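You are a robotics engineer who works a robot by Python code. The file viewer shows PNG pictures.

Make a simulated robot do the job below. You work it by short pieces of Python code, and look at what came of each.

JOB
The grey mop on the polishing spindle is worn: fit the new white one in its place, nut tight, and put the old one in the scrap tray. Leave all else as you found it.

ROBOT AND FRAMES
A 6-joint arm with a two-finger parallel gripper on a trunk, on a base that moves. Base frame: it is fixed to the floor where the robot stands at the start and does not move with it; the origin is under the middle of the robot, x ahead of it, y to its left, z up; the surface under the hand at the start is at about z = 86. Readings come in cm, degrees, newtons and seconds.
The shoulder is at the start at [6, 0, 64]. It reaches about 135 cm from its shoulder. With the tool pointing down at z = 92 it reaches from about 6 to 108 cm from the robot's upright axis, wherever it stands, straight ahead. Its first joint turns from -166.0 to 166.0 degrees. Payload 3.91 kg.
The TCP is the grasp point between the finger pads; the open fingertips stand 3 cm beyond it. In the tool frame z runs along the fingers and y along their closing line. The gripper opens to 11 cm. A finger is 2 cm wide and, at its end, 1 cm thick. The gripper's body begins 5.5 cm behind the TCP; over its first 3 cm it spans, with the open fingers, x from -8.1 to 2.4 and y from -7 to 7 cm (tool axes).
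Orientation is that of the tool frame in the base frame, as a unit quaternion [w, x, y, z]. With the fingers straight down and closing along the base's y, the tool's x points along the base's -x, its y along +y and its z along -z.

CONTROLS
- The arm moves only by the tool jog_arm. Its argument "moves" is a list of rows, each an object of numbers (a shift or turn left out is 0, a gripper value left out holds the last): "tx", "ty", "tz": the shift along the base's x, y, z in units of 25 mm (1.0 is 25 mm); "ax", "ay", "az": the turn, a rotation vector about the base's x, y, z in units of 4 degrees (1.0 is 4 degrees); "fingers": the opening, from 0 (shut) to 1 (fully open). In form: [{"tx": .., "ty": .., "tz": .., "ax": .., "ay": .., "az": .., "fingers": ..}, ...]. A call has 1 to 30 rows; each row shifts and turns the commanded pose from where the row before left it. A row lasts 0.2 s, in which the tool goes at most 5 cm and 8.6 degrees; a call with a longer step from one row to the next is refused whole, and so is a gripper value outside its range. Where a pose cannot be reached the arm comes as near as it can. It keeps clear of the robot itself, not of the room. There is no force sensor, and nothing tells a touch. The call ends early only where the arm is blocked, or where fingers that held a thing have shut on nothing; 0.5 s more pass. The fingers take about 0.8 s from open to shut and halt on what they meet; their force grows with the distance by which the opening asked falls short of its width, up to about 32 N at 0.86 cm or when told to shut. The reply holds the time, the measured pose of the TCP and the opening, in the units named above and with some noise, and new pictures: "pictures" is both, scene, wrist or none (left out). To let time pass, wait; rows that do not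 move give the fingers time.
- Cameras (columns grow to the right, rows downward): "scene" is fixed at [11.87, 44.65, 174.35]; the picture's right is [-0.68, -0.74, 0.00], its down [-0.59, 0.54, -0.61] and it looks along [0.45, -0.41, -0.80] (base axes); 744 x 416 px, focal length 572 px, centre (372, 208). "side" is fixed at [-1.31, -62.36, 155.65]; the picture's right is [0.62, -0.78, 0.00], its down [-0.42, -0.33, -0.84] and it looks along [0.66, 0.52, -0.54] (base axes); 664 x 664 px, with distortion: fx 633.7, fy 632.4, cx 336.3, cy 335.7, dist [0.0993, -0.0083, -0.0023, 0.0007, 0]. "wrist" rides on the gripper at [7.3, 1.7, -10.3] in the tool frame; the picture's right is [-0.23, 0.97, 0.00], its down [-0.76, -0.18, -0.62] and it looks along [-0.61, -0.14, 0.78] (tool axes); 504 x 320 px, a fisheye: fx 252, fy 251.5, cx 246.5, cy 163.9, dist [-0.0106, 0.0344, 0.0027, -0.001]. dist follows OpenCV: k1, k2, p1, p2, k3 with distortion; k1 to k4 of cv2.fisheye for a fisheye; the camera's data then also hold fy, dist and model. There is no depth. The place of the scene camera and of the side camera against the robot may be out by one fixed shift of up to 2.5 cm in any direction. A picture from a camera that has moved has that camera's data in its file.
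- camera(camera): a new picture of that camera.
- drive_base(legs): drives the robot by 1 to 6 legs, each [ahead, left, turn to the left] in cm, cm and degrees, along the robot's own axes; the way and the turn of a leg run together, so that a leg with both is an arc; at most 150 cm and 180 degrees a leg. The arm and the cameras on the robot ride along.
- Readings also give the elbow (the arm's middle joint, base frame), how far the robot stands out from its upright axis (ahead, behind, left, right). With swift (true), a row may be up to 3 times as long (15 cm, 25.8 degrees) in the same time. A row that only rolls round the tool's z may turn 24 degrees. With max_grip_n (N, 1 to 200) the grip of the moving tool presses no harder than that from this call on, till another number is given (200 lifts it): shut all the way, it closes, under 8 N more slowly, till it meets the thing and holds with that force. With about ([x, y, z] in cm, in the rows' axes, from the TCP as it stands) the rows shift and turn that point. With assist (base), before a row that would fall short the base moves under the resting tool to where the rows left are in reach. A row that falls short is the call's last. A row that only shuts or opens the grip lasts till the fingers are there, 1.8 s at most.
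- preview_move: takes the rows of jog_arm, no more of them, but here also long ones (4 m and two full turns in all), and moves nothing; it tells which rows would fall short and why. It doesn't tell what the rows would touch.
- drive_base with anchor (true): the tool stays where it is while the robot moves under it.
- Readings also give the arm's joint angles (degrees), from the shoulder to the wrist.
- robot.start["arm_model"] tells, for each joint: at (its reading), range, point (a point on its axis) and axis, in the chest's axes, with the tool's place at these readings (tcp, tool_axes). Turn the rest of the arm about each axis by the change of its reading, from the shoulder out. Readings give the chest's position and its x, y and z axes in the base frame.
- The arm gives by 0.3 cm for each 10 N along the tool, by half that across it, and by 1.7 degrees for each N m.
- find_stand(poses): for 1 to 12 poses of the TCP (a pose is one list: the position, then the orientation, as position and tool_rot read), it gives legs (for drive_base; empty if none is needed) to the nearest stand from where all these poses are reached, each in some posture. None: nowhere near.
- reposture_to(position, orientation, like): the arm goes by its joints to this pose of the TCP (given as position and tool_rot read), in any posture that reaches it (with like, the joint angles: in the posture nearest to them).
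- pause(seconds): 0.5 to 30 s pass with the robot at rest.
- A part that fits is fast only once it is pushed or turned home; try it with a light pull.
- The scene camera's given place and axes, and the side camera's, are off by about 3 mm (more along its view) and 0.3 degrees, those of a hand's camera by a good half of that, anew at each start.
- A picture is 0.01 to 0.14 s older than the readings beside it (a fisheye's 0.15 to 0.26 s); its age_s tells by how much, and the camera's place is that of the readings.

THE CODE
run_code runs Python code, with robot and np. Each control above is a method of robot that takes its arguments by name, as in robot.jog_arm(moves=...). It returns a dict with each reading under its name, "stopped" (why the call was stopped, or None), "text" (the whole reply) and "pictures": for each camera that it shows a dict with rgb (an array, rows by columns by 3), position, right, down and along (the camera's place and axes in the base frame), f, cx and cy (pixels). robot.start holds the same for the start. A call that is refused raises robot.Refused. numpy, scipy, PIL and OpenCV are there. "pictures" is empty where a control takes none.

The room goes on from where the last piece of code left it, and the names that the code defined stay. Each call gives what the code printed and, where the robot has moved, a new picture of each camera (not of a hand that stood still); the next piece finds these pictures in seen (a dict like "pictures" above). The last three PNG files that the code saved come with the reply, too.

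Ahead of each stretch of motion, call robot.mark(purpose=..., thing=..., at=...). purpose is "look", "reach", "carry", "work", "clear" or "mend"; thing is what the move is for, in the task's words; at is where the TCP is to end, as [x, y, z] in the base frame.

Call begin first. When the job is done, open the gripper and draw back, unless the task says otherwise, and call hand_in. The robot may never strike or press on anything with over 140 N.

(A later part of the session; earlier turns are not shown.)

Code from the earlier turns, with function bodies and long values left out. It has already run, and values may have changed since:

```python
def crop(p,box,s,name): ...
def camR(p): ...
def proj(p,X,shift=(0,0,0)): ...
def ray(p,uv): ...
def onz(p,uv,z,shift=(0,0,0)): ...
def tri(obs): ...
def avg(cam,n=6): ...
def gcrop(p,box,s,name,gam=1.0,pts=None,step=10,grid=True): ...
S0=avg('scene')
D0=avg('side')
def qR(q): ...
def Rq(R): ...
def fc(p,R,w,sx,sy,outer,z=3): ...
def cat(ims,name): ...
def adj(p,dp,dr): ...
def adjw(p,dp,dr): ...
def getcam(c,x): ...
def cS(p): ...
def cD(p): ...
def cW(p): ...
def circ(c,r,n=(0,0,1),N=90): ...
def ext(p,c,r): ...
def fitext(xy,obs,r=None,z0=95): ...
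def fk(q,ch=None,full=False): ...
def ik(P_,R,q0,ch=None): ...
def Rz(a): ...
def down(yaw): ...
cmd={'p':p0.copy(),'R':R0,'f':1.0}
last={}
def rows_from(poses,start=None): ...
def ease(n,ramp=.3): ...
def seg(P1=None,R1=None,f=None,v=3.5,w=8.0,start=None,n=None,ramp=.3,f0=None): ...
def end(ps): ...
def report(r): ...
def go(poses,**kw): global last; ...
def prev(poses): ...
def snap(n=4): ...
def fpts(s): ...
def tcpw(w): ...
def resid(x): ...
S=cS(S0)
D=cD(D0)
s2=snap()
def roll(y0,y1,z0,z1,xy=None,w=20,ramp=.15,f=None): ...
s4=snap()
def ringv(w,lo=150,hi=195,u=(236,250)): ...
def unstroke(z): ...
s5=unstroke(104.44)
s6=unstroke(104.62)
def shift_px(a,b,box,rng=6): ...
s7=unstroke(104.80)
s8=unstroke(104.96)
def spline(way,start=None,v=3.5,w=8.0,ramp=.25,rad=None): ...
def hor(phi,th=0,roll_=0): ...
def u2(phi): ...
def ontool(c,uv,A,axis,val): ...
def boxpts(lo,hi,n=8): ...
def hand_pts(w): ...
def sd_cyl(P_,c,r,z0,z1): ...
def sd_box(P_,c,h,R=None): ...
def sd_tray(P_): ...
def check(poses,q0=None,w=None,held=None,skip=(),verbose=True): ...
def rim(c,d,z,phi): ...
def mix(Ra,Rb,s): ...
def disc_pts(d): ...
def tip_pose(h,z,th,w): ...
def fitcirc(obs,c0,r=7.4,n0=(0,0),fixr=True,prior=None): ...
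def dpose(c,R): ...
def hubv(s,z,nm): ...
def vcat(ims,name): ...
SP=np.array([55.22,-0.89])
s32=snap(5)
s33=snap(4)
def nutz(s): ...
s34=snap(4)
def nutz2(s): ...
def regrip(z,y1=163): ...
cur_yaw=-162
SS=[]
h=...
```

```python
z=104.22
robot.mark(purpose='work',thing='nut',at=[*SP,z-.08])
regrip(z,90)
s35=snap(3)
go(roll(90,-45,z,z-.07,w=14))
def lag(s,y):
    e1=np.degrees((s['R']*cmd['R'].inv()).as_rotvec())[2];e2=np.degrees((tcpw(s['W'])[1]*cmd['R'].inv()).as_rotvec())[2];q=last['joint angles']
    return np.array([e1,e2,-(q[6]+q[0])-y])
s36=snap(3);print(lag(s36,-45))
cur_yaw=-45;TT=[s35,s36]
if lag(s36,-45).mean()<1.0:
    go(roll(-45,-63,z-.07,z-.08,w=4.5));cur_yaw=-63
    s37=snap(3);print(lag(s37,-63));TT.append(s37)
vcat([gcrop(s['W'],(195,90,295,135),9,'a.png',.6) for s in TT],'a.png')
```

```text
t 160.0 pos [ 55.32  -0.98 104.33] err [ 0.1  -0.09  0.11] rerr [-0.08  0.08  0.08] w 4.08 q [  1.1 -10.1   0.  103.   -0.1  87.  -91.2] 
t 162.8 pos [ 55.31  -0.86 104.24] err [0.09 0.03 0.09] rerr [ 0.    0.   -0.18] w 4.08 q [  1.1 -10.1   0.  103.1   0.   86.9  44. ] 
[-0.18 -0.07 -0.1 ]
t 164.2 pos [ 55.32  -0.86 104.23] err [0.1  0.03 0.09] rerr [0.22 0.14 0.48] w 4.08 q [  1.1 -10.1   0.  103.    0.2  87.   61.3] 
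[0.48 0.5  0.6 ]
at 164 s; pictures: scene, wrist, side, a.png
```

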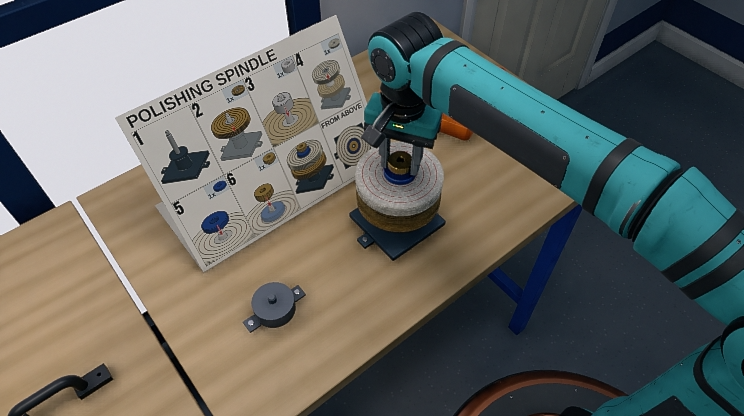

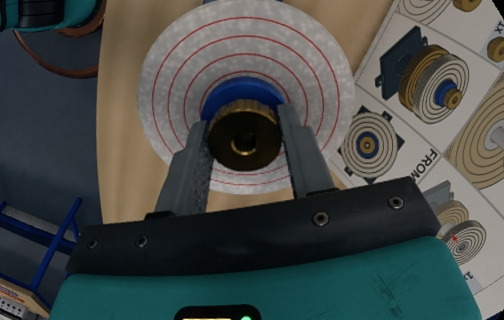

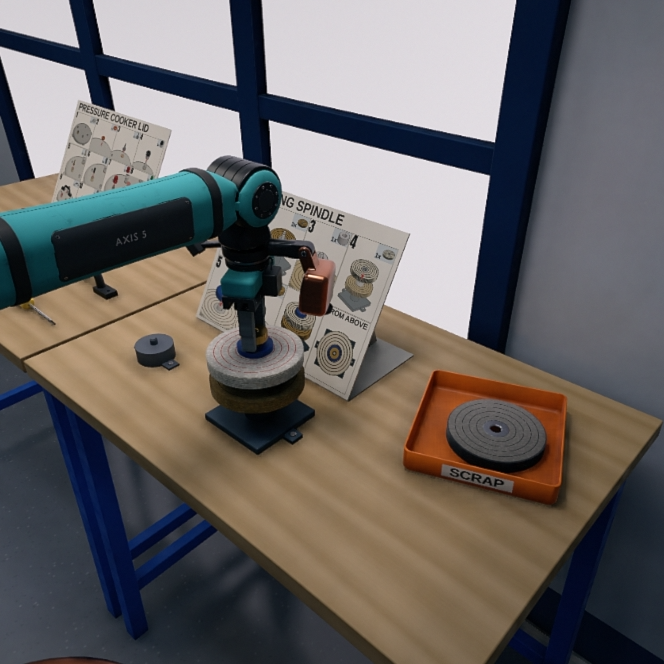

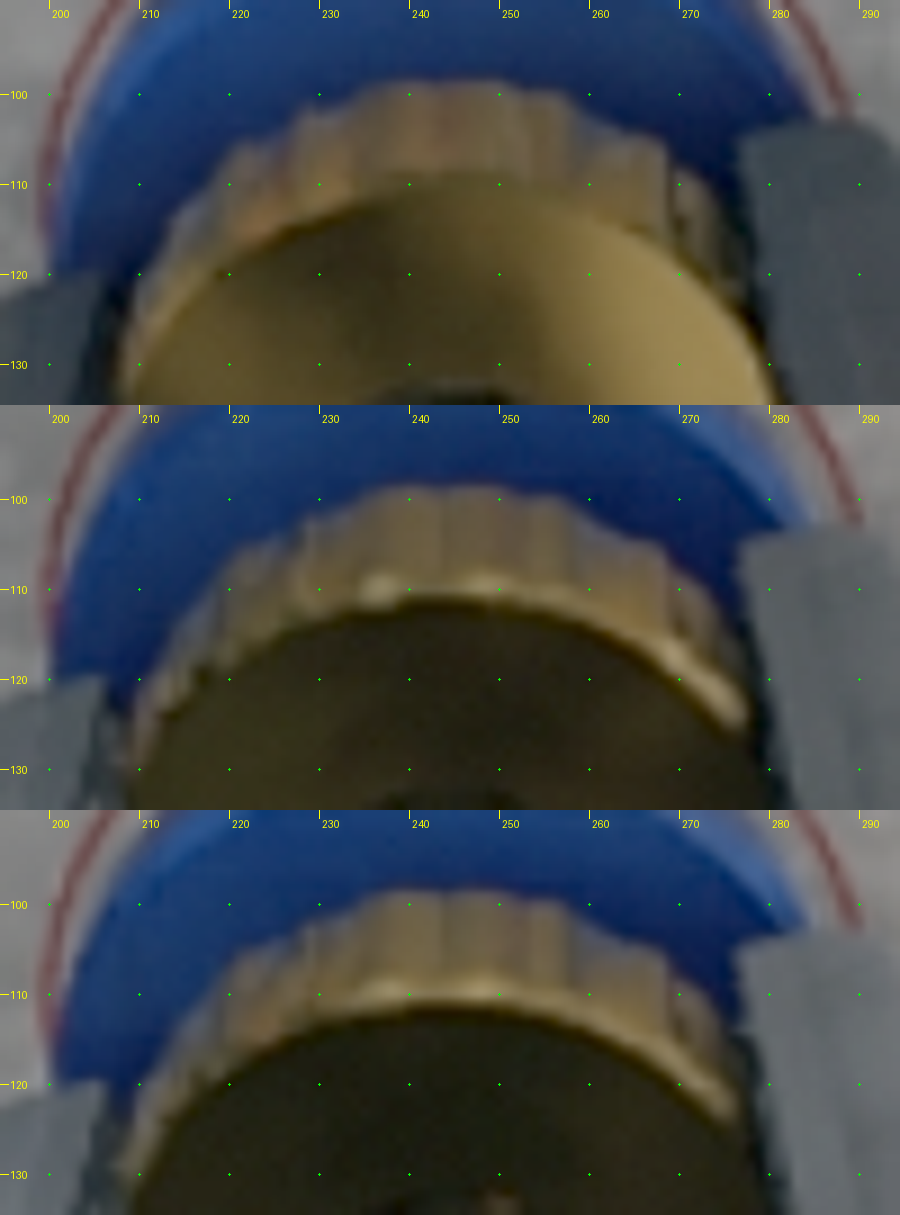

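```python
robot.mark(purpose='work',thing='nut',at=[*SP,z-.08])
go(roll(-63,-73,z-.08,z-.08,w=3));cur_yaw=-73
s38=snap(3);print(lag(s38,-73));TT.append(s38)
vcat([gcrop(s['W'],(195,90,295,135),9,'a.png',.6) for s in TT[-3:]],'a.png')
```

```text
t 165.4 pos [ 55.33  -0.86 104.23] err [0.11 0.03 0.09] rerr [0.07 0.09 1.07] w 4.08 q [  1.1 -10.    0.  103.    0.1  87.   70.9] 
[1.07 1.08 1.  ]
at 165 s; pictures: scene, wrist, side, a.png
```

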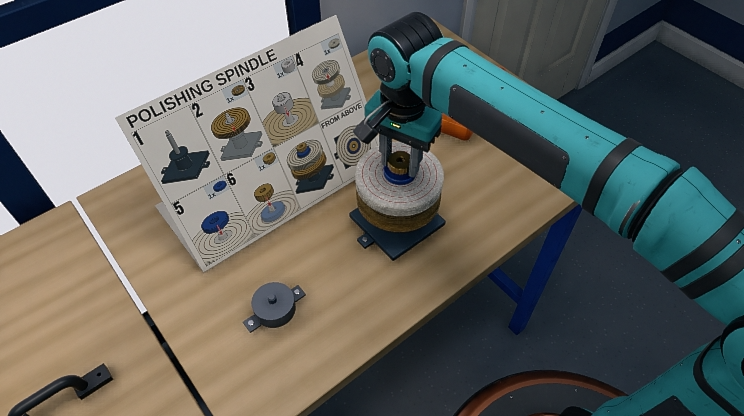

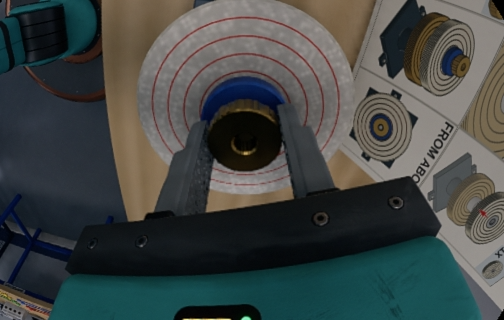

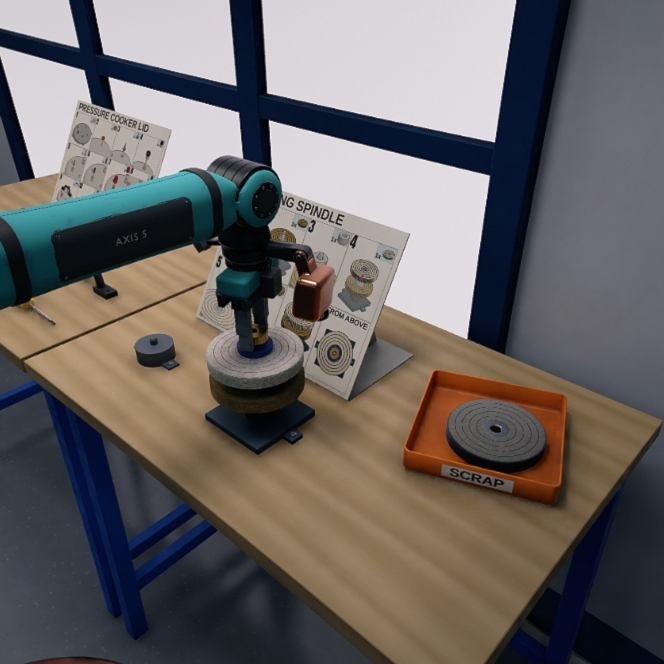

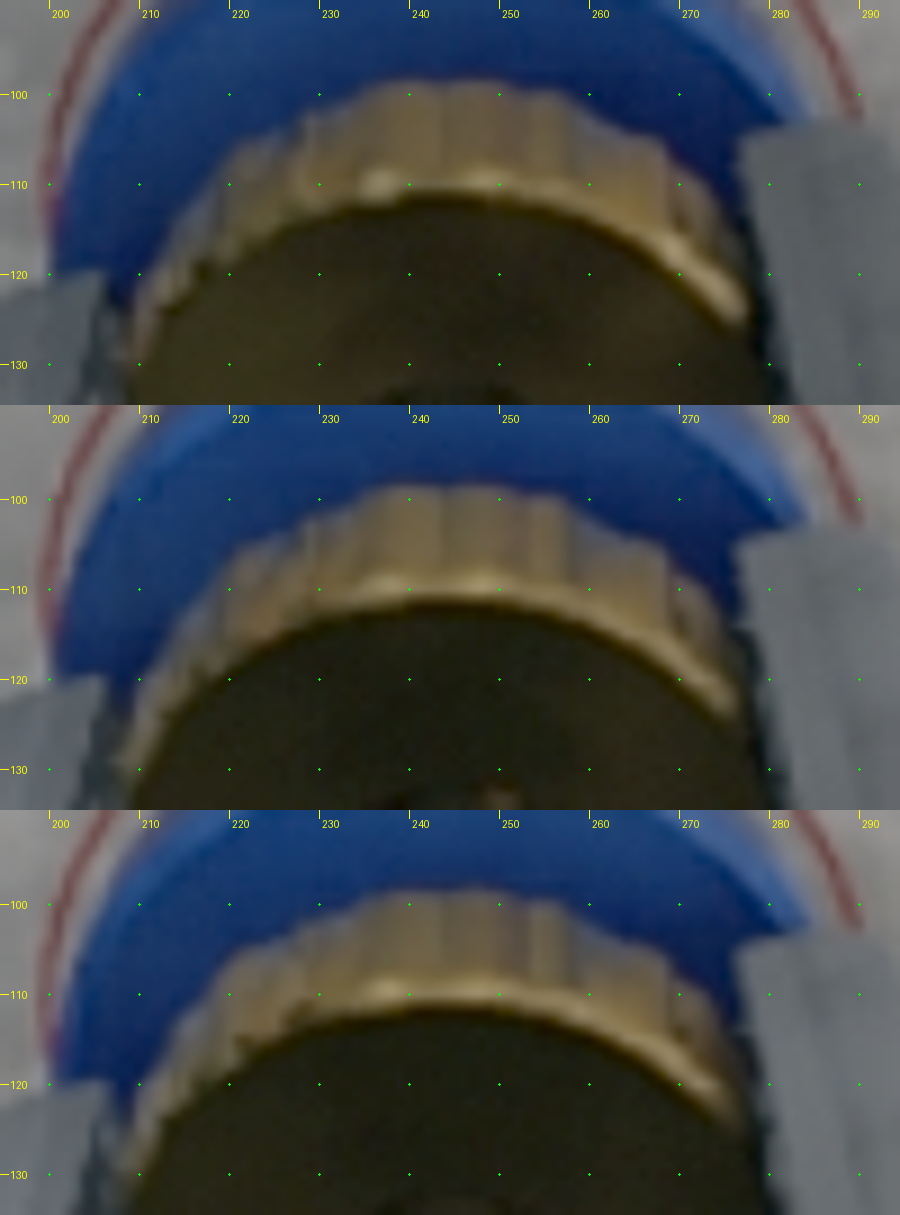

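```python
robot.mark(purpose='work',thing='nut',at=[*SP,z-.08])
go(roll(-73,-86,z-.08,z-.08,w=3));cur_yaw=-86
s39=snap(3);print(lag(s39,-86));TT.append(s39)
vcat([gcrop(s['W'],(195,90,295,135),9,'a.png',.6) for s in TT[-3:]],'a.png')
```

```text
t 166.7 pos [ 55.3   -0.94 104.21] err [ 0.08 -0.05  0.07] rerr [0.   0.   0.94] w 4.14 q [  1.1 -10.1   0.  103.    0.   86.9  83.9] 
[0.94 1.04 1.  ]
at 167 s; pictures: scene, wrist, side, a.png
```

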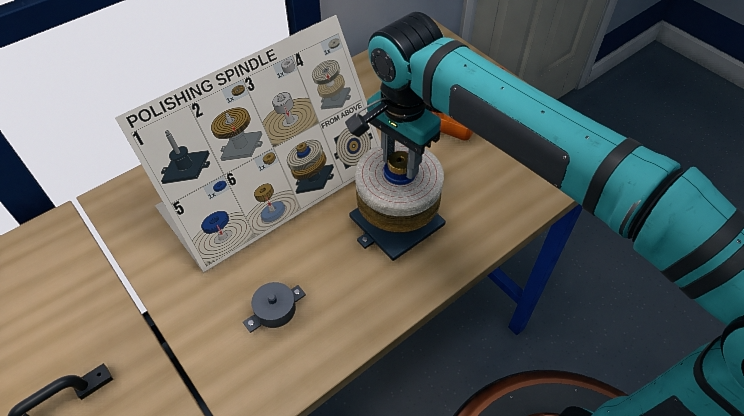

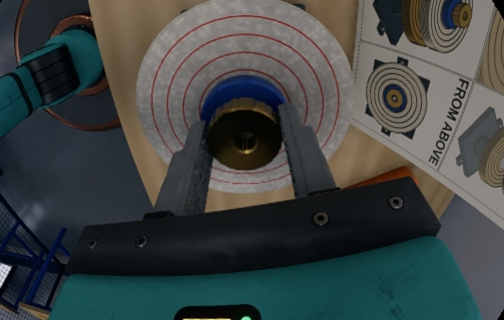

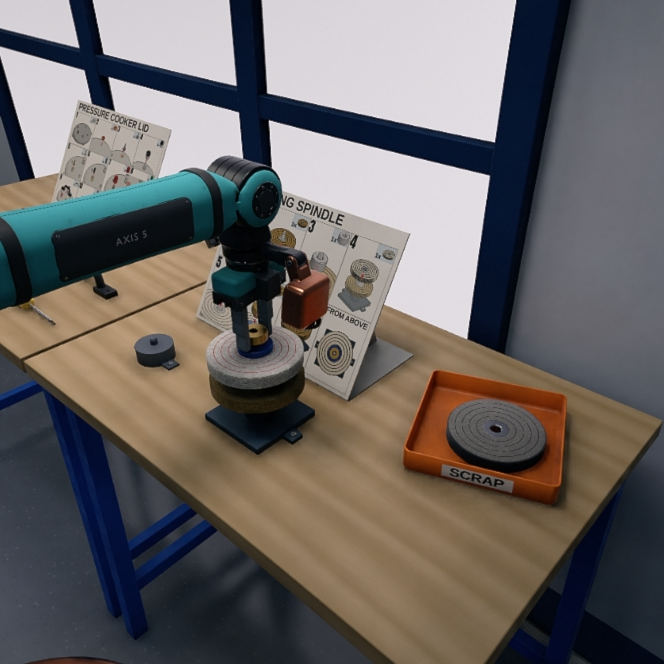

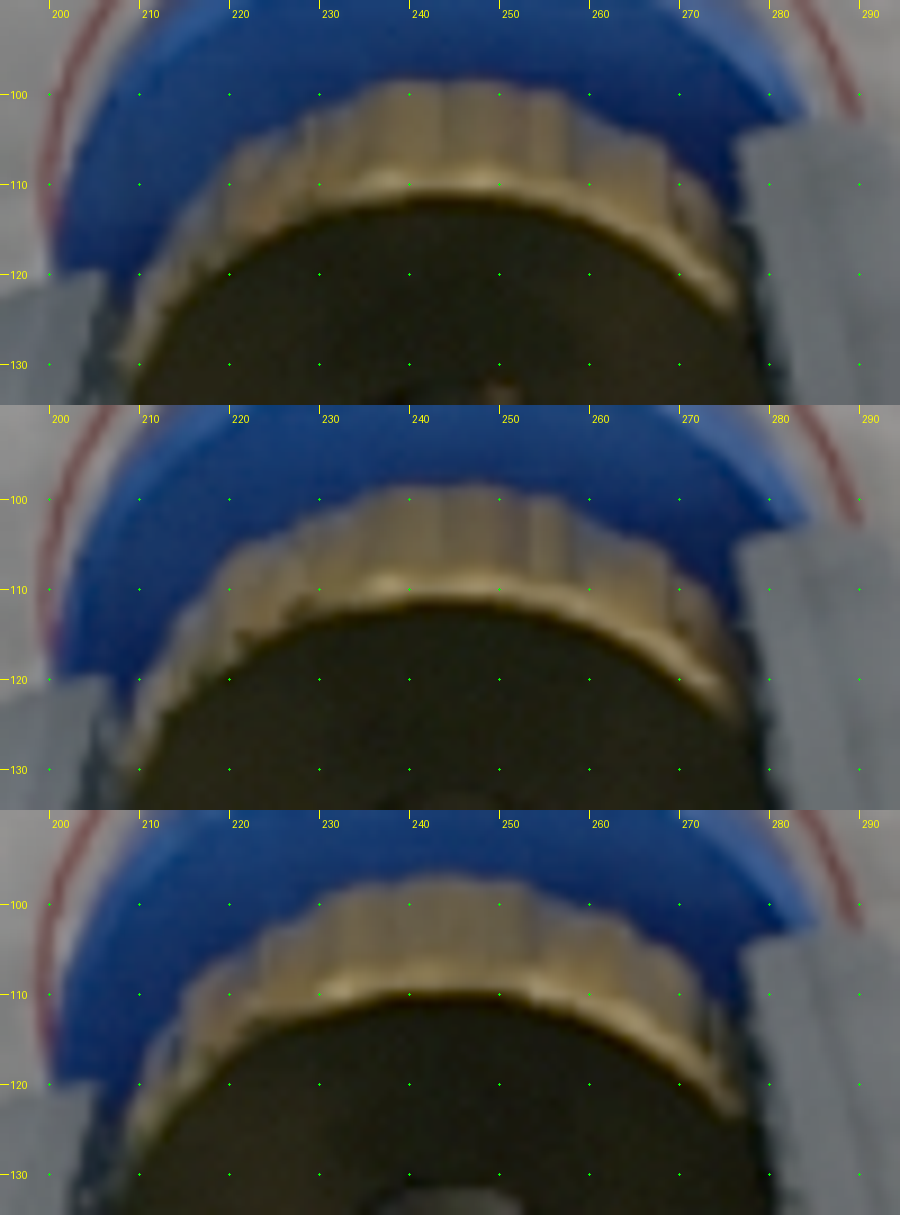

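```python
robot.mark(purpose='work',thing='nut',at=[*SP,104.6])
go(seg([*SP,104.6],n=2))
s40=snap(3);print(tcpw(s40['W'])[0],shift_px(s39['S'],s40['S'],(394,153,406,170)),shift_px(s39['D'],s40['D'],(250,326,264,342)))
if abs(shift_px(s39['D'],s40['D'],(250,326,264,342))[1])<.7:
    robot.mark(purpose='clear',thing='nut',at=[54,-2,124])
    go([(cmd['p'],cmd['R'],.6)]+spline([([*SP,110],down(-86),.8,2.5),([54,-2,124],down(-86),1.0)],v=4))
    s41=snap(6)
    print('nut vs start',shift_px(D0,s41['D'],(243,324,264,341)),shift_px(S0,s41['S'],(391,152,410,170)))
    print('tray',shift_px(D0,s41['D'],(435,458,520,496)),'chart',shift_px(D0,s41['D'],(315,300,365,380)))
    cat([gcrop(p,(195,310,325,460),5.5,'a.png',.7,grid=False) for p in (D0,s41['D'])],'a.png')
    cat([gcrop(p,(340,130,460,270),6,'b.png',.7,grid=False) for p in (S0,s41['S'])],'b.png')
```

```text
t 167.2 pos [ 55.3   -0.94 104.21] err [ 0.08 -0.05 -0.39] rerr [0.   0.   0.62] w 4.14 q [  1.1 -10.1   0.  103.    0.   87.   84.2] 
[ 55.25  -0.96 104.38] [-0.04  0.02] [ 0.05 -0.  ]
t 169.5 pos [ 54.11  -2.   124.21] err [0.11 0.   0.21] rerr [-0.16 -0.01 -0.19] w 11.04 q [  2.4  -7.1   0.   78.9  -0.1 108.1  83.7] 
nut vs start [ 0.12 -0.04] [0.13 0.3 ]
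tray [-0.07  0.15] chart [-0.01 -0.  ]
at 170 s; pictures: scene, wrist, side, a.png, b.png
```

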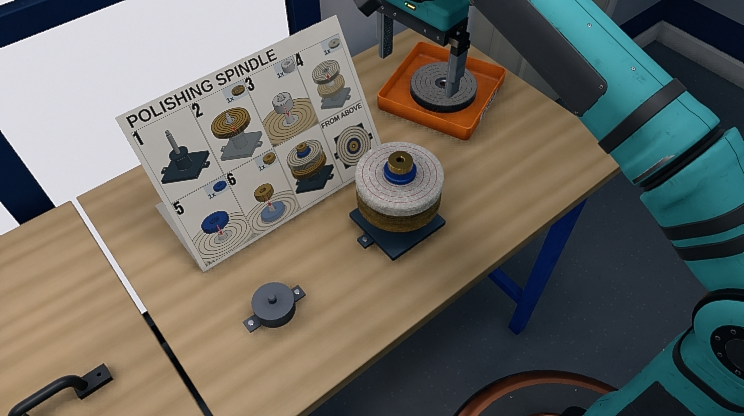

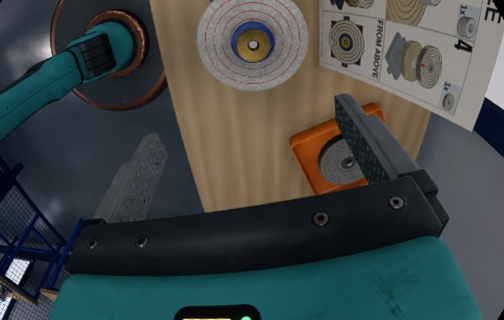

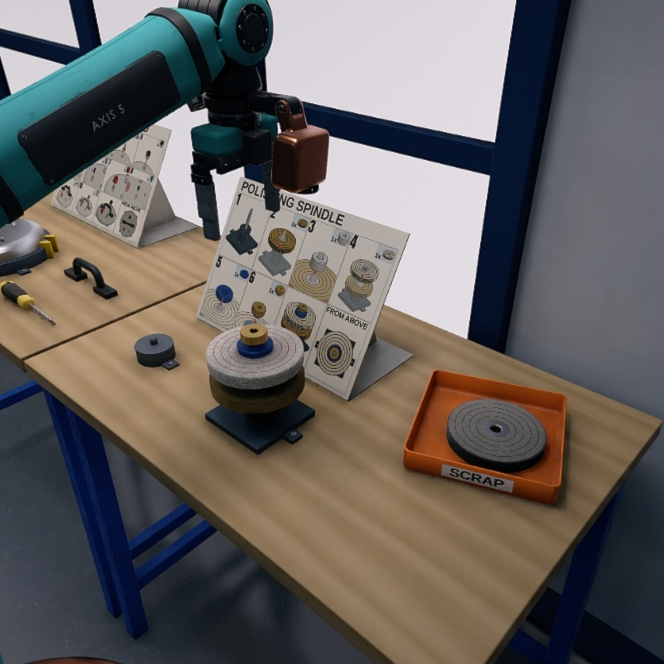

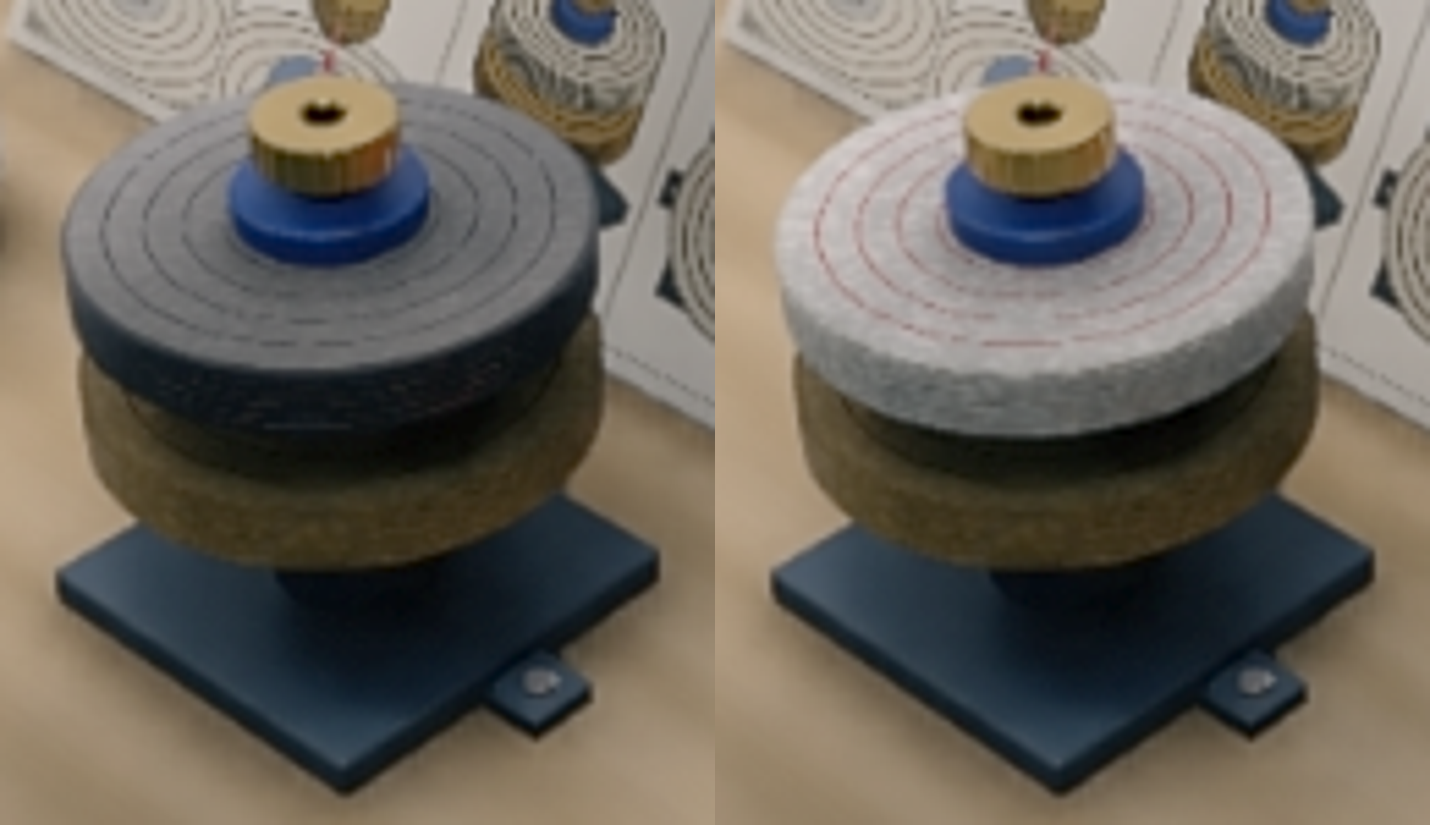

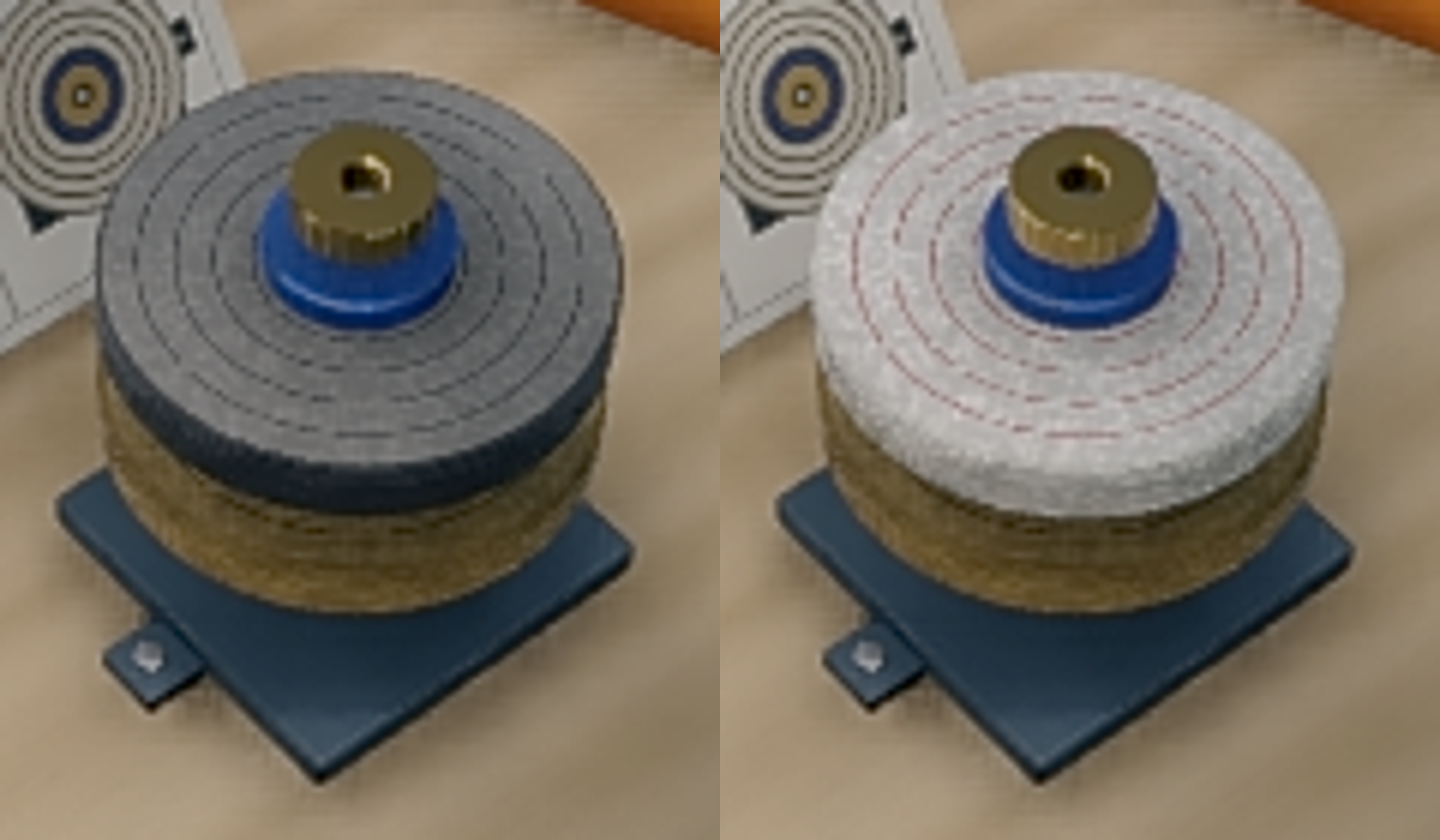

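Request:
hand_in()

```text
Handed in.
```

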